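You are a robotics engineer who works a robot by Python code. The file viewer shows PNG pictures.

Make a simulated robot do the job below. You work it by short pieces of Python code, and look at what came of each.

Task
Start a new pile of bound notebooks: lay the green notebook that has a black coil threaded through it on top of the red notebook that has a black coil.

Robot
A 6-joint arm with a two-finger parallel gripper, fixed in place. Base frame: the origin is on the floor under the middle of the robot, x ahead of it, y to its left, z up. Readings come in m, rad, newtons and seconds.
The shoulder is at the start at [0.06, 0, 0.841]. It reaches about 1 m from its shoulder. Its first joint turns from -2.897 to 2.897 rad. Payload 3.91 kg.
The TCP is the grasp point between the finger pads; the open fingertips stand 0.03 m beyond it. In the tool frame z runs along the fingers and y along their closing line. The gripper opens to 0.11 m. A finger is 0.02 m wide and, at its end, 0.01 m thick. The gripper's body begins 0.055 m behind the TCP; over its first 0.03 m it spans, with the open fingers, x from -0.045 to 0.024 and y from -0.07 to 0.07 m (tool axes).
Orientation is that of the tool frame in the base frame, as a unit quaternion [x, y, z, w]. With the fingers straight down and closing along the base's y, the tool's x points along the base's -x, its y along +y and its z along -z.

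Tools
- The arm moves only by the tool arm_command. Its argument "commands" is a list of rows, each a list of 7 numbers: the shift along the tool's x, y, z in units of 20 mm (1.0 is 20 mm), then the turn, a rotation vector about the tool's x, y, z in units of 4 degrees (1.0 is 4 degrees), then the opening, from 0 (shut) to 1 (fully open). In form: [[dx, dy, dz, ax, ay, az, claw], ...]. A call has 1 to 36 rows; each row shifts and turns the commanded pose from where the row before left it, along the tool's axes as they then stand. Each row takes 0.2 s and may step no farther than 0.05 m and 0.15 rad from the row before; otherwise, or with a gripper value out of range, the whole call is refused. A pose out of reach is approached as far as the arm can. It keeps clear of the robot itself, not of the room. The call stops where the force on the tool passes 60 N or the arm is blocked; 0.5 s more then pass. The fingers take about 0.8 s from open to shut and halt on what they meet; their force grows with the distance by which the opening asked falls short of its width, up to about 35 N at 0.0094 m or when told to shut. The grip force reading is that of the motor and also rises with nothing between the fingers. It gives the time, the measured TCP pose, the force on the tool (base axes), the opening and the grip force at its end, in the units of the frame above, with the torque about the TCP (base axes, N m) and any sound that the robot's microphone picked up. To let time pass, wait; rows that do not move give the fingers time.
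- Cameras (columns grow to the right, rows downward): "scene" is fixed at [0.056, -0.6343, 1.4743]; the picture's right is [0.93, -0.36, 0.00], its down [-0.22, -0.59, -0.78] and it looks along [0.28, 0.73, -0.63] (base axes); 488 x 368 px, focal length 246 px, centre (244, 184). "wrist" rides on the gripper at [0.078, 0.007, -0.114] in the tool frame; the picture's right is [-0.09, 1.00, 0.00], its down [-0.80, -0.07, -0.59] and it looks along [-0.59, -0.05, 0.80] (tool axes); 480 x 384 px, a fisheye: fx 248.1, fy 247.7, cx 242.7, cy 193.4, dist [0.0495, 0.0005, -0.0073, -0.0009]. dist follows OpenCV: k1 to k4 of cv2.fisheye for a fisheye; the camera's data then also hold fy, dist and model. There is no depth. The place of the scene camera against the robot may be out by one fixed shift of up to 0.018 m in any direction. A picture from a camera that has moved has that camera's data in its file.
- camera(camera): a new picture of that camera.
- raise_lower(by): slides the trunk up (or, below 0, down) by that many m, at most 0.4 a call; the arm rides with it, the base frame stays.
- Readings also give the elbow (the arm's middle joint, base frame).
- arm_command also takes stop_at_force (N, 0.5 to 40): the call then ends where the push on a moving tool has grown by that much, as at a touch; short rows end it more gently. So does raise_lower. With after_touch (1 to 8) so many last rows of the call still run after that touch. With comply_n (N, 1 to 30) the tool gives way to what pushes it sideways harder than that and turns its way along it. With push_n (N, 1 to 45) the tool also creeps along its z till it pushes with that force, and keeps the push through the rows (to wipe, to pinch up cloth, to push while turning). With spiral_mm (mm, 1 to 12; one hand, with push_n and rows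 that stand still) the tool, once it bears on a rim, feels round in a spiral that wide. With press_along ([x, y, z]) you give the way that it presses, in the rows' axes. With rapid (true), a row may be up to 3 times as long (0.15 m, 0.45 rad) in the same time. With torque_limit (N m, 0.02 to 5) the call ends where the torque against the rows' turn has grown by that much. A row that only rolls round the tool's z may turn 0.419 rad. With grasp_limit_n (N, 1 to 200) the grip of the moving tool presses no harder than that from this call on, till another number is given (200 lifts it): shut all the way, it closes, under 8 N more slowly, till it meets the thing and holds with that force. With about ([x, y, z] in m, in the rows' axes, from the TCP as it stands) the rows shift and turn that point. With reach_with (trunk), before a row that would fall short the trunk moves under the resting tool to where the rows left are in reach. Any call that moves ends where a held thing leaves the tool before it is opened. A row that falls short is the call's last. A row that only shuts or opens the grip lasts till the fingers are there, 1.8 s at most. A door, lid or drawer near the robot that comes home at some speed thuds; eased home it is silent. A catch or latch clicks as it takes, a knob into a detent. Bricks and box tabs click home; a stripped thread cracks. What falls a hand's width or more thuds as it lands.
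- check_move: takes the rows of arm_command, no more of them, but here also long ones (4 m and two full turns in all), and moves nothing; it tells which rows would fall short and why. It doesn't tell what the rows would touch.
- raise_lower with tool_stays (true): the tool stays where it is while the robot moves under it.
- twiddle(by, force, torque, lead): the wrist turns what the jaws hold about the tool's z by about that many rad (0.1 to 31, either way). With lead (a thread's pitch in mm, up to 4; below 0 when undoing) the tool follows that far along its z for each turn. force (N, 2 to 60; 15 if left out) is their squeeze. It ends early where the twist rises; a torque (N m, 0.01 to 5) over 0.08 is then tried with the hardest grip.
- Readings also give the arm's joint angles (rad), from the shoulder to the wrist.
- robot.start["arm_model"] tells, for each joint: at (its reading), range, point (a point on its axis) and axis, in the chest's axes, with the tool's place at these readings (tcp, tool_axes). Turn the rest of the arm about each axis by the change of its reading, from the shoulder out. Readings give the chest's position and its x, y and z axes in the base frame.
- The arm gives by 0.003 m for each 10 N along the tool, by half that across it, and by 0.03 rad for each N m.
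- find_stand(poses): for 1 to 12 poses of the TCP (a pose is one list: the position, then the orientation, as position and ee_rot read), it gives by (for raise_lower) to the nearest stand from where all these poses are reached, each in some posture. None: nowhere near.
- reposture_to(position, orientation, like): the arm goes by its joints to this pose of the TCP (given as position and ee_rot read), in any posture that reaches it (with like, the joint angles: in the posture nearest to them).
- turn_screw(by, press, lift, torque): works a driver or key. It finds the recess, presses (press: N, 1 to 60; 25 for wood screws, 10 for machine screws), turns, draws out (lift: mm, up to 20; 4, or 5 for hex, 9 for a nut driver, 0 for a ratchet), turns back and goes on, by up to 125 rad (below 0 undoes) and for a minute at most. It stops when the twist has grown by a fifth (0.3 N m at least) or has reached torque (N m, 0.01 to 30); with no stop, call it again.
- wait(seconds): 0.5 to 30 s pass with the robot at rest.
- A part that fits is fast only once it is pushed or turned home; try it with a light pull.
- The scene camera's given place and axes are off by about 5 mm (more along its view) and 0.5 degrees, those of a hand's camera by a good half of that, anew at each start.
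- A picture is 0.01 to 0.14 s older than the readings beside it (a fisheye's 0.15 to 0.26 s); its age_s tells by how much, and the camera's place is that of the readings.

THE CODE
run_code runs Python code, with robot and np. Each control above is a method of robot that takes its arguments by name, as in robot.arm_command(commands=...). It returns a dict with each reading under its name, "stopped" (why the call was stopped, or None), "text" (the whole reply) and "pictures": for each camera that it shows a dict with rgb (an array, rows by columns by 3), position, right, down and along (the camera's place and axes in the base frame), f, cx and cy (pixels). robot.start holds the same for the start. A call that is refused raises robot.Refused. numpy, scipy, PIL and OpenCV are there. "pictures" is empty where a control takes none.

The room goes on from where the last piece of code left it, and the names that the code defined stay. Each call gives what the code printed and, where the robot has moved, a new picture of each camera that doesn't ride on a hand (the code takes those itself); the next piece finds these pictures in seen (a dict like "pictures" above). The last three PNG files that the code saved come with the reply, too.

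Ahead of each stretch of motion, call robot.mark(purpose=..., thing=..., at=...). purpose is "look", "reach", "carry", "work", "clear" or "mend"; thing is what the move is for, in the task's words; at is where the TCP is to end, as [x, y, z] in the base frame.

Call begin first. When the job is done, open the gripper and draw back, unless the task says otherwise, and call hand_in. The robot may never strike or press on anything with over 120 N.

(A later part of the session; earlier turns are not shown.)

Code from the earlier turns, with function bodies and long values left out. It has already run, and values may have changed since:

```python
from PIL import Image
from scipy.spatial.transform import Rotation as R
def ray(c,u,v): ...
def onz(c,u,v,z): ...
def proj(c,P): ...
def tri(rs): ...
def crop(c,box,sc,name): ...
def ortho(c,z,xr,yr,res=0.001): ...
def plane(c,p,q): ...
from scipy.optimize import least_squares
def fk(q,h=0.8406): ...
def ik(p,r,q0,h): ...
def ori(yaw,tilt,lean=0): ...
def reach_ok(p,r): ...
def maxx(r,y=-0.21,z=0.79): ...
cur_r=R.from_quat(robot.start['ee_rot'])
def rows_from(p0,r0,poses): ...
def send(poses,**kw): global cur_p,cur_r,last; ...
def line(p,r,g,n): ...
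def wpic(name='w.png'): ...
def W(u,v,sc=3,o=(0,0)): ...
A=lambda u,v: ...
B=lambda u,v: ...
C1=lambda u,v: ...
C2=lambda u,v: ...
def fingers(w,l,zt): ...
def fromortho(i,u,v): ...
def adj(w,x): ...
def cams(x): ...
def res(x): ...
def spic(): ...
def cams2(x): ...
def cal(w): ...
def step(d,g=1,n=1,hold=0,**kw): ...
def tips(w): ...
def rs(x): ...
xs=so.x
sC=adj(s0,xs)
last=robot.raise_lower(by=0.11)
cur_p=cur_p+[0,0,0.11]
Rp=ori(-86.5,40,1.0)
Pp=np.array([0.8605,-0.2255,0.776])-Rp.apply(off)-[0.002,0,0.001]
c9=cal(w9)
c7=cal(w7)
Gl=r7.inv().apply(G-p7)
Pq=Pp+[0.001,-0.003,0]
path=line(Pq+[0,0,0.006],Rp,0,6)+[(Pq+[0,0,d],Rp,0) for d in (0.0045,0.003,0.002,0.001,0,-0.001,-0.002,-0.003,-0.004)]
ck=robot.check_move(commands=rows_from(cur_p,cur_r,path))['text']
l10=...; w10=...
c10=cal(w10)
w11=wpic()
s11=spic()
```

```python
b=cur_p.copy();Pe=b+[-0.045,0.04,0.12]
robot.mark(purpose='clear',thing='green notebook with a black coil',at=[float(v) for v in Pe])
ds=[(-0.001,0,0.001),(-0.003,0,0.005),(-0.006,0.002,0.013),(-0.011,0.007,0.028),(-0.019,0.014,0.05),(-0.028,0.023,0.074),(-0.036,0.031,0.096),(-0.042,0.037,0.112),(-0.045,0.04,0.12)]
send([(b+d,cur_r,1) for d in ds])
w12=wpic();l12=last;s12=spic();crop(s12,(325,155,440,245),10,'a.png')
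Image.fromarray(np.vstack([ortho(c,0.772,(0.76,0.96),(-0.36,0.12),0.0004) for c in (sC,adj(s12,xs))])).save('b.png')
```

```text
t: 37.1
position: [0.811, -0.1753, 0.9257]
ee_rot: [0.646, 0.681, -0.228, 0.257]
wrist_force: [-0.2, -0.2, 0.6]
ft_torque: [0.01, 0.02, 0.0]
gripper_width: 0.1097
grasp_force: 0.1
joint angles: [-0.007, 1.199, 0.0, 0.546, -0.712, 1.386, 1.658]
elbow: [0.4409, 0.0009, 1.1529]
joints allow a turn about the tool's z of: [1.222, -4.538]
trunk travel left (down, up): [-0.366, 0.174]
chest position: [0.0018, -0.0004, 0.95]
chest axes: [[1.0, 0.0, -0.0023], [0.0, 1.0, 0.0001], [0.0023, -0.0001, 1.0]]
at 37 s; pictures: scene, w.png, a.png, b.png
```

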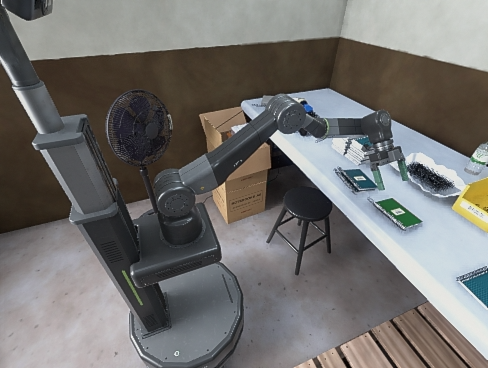

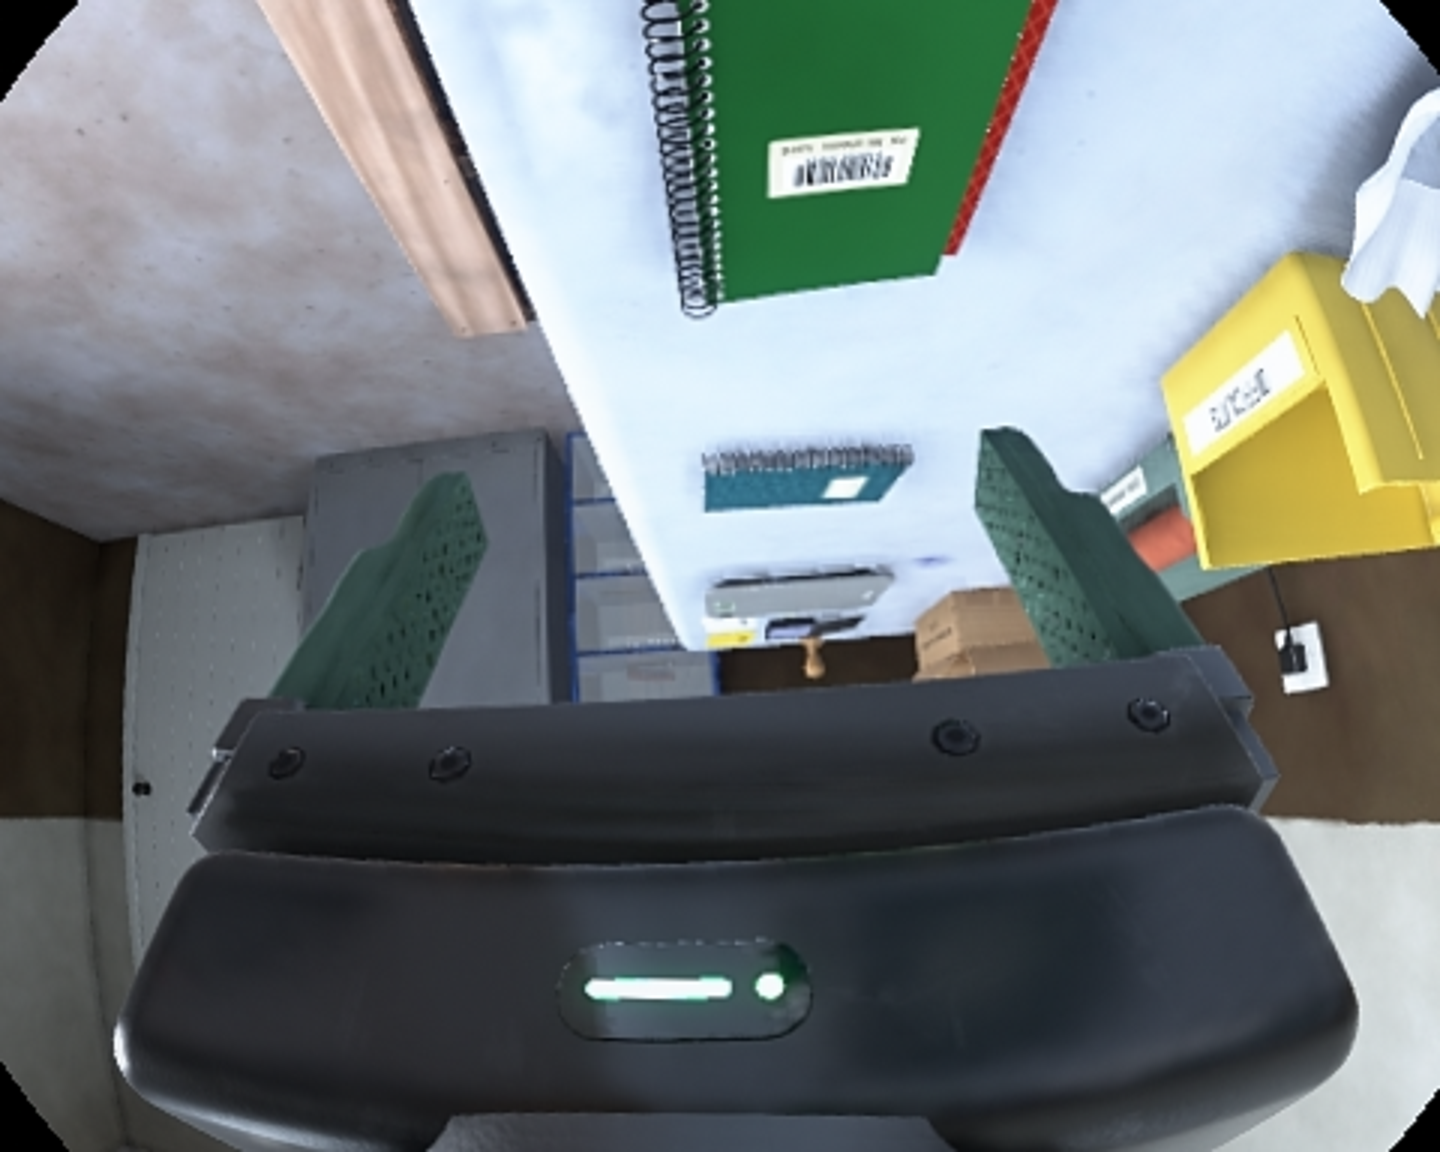

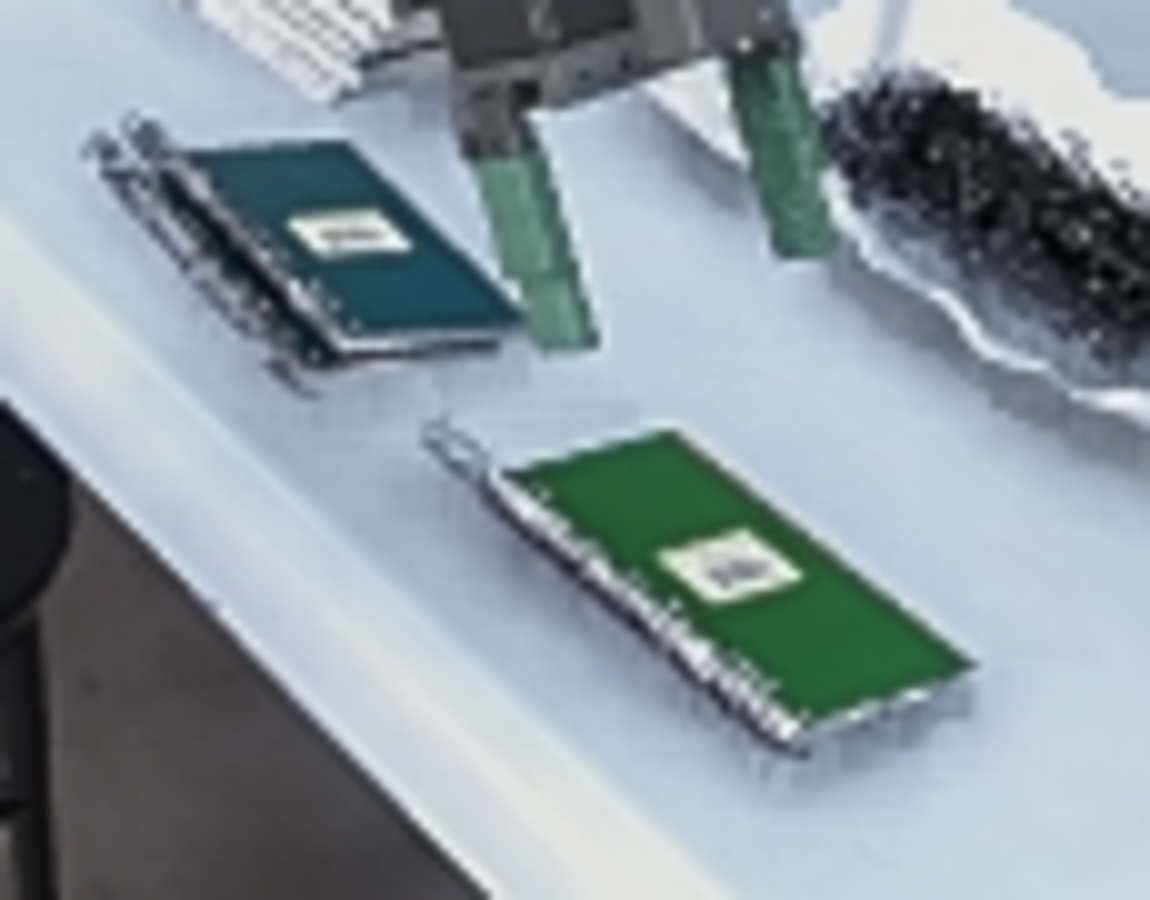

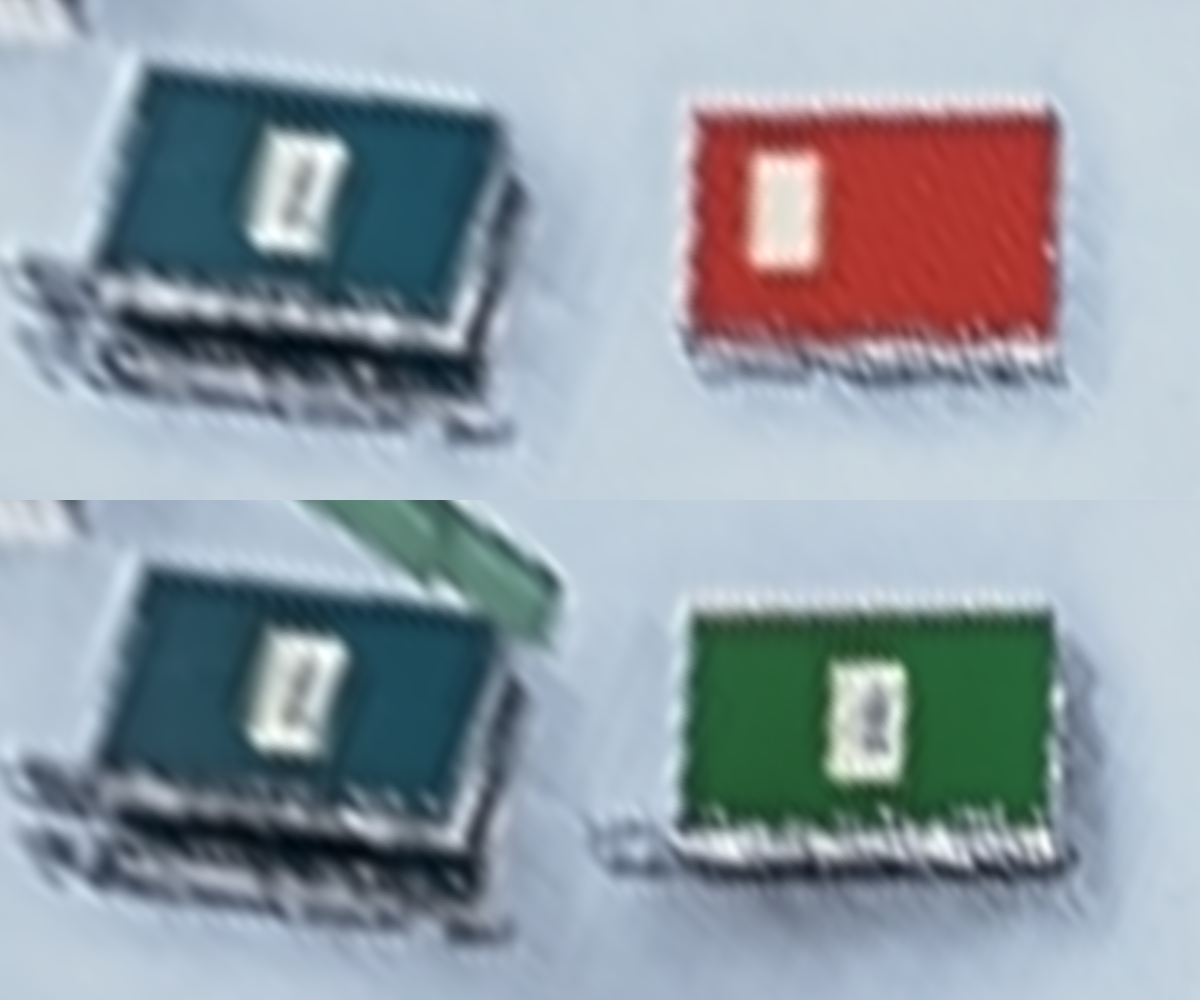

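```python
robot.wait(seconds=2)
w13=wpic('c.png')
print('diff',np.abs(w13['rgb'][:110,200:360].astype(float)-w12['rgb'][:110,200:360]).mean())
# model points of the green cover from the pose at the grasp
def oncover(c,uv):
    o,d=ray(c,*uv);n=np.array([0,0.046,1.]);return o+d*(n@(np.array([0.75,0.2867,0.7655])-o))/(n@d)
M=np.array([oncover(c7,W(*uv)) for uv in [(918,548),(610,471),(869,439),(856,491),(634,517),(612,583),(1110,228)]]);M0=M[1:5].mean(0)
def fit(c,uvs):
    uv=np.array([W(*u) for u in uvs])
    f=lambda x:(proj(c,R.from_euler('xyz',x[3:]).apply(M[:len(uv)]-M0)+x[:3])-uv).ravel()
    s=least_squares(f,[0.86,-0.23,0.78,0,0,-1.55]);n=R.from_euler('xyz',s.x[3:]).apply([0,0.046,1]);print(s.x[:3],np.degrees(s.x[3:]),'tilt',np.degrees(np.arccos(n[2]/np.linalg.norm(n))),s.cost)
fit(cal(w11),[(903,523),(611,458),(864,408),(850,462),(633,505),(605,580),(1092,181)])
fit(cal(w12),[(936,274),(769,141),(921,127),(907,183),(769,199),(712,303)])
print(onz(cal(w12),*W(957,254),0.7655),onz(cal(w12),*W(936,274),0.772),onz(cal(w12),*W(1058,0),0.7655),onz(cal(w12),*W(1033,0),0.772))
crop(w13,(190,0,370,125),7,'c.png')
```

```text
diff 7.195284090909091
[ 0.8616 -0.2299  0.7792] [ -4.1277  -0.3382 -88.3429] tilt 6.76986287300424 0.8620093045474275
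[ 0.8599 -0.2262  0.7808] [ -4.3493   0.3657 -90.0445] tilt 6.992531283308038 2.841674780891741
[ 0.9213 -0.2964  0.7655] [ 0.9119 -0.3021  0.772 ] [ 0.9201 -0.1673  0.7655] [ 0.9088 -0.1644  0.772 ]
at 39 s; pictures: scene, c.png
```

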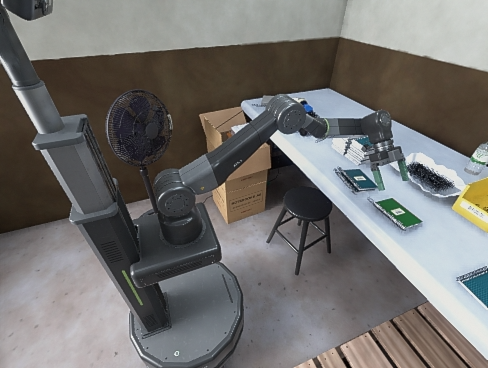

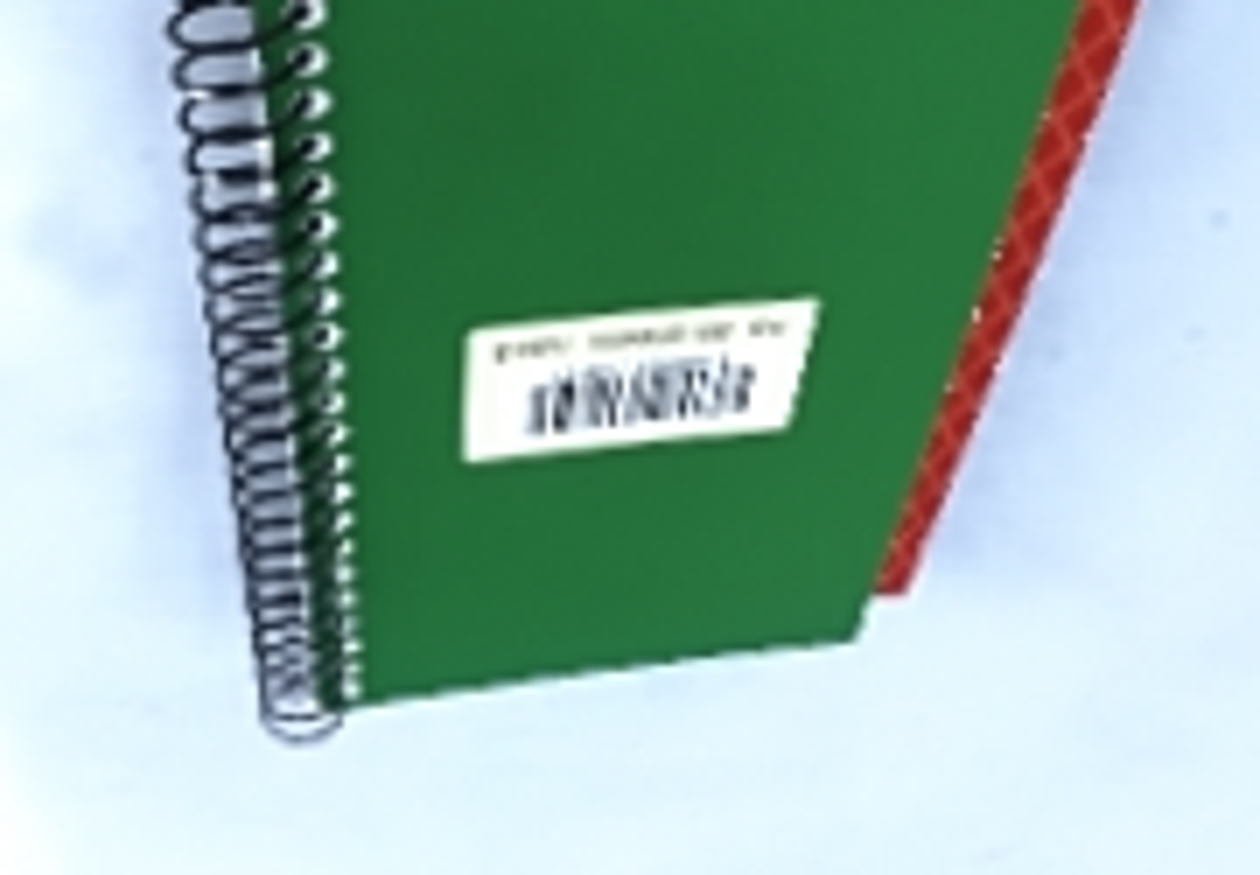

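Request:
hand_in()

```text
Handed in.
```

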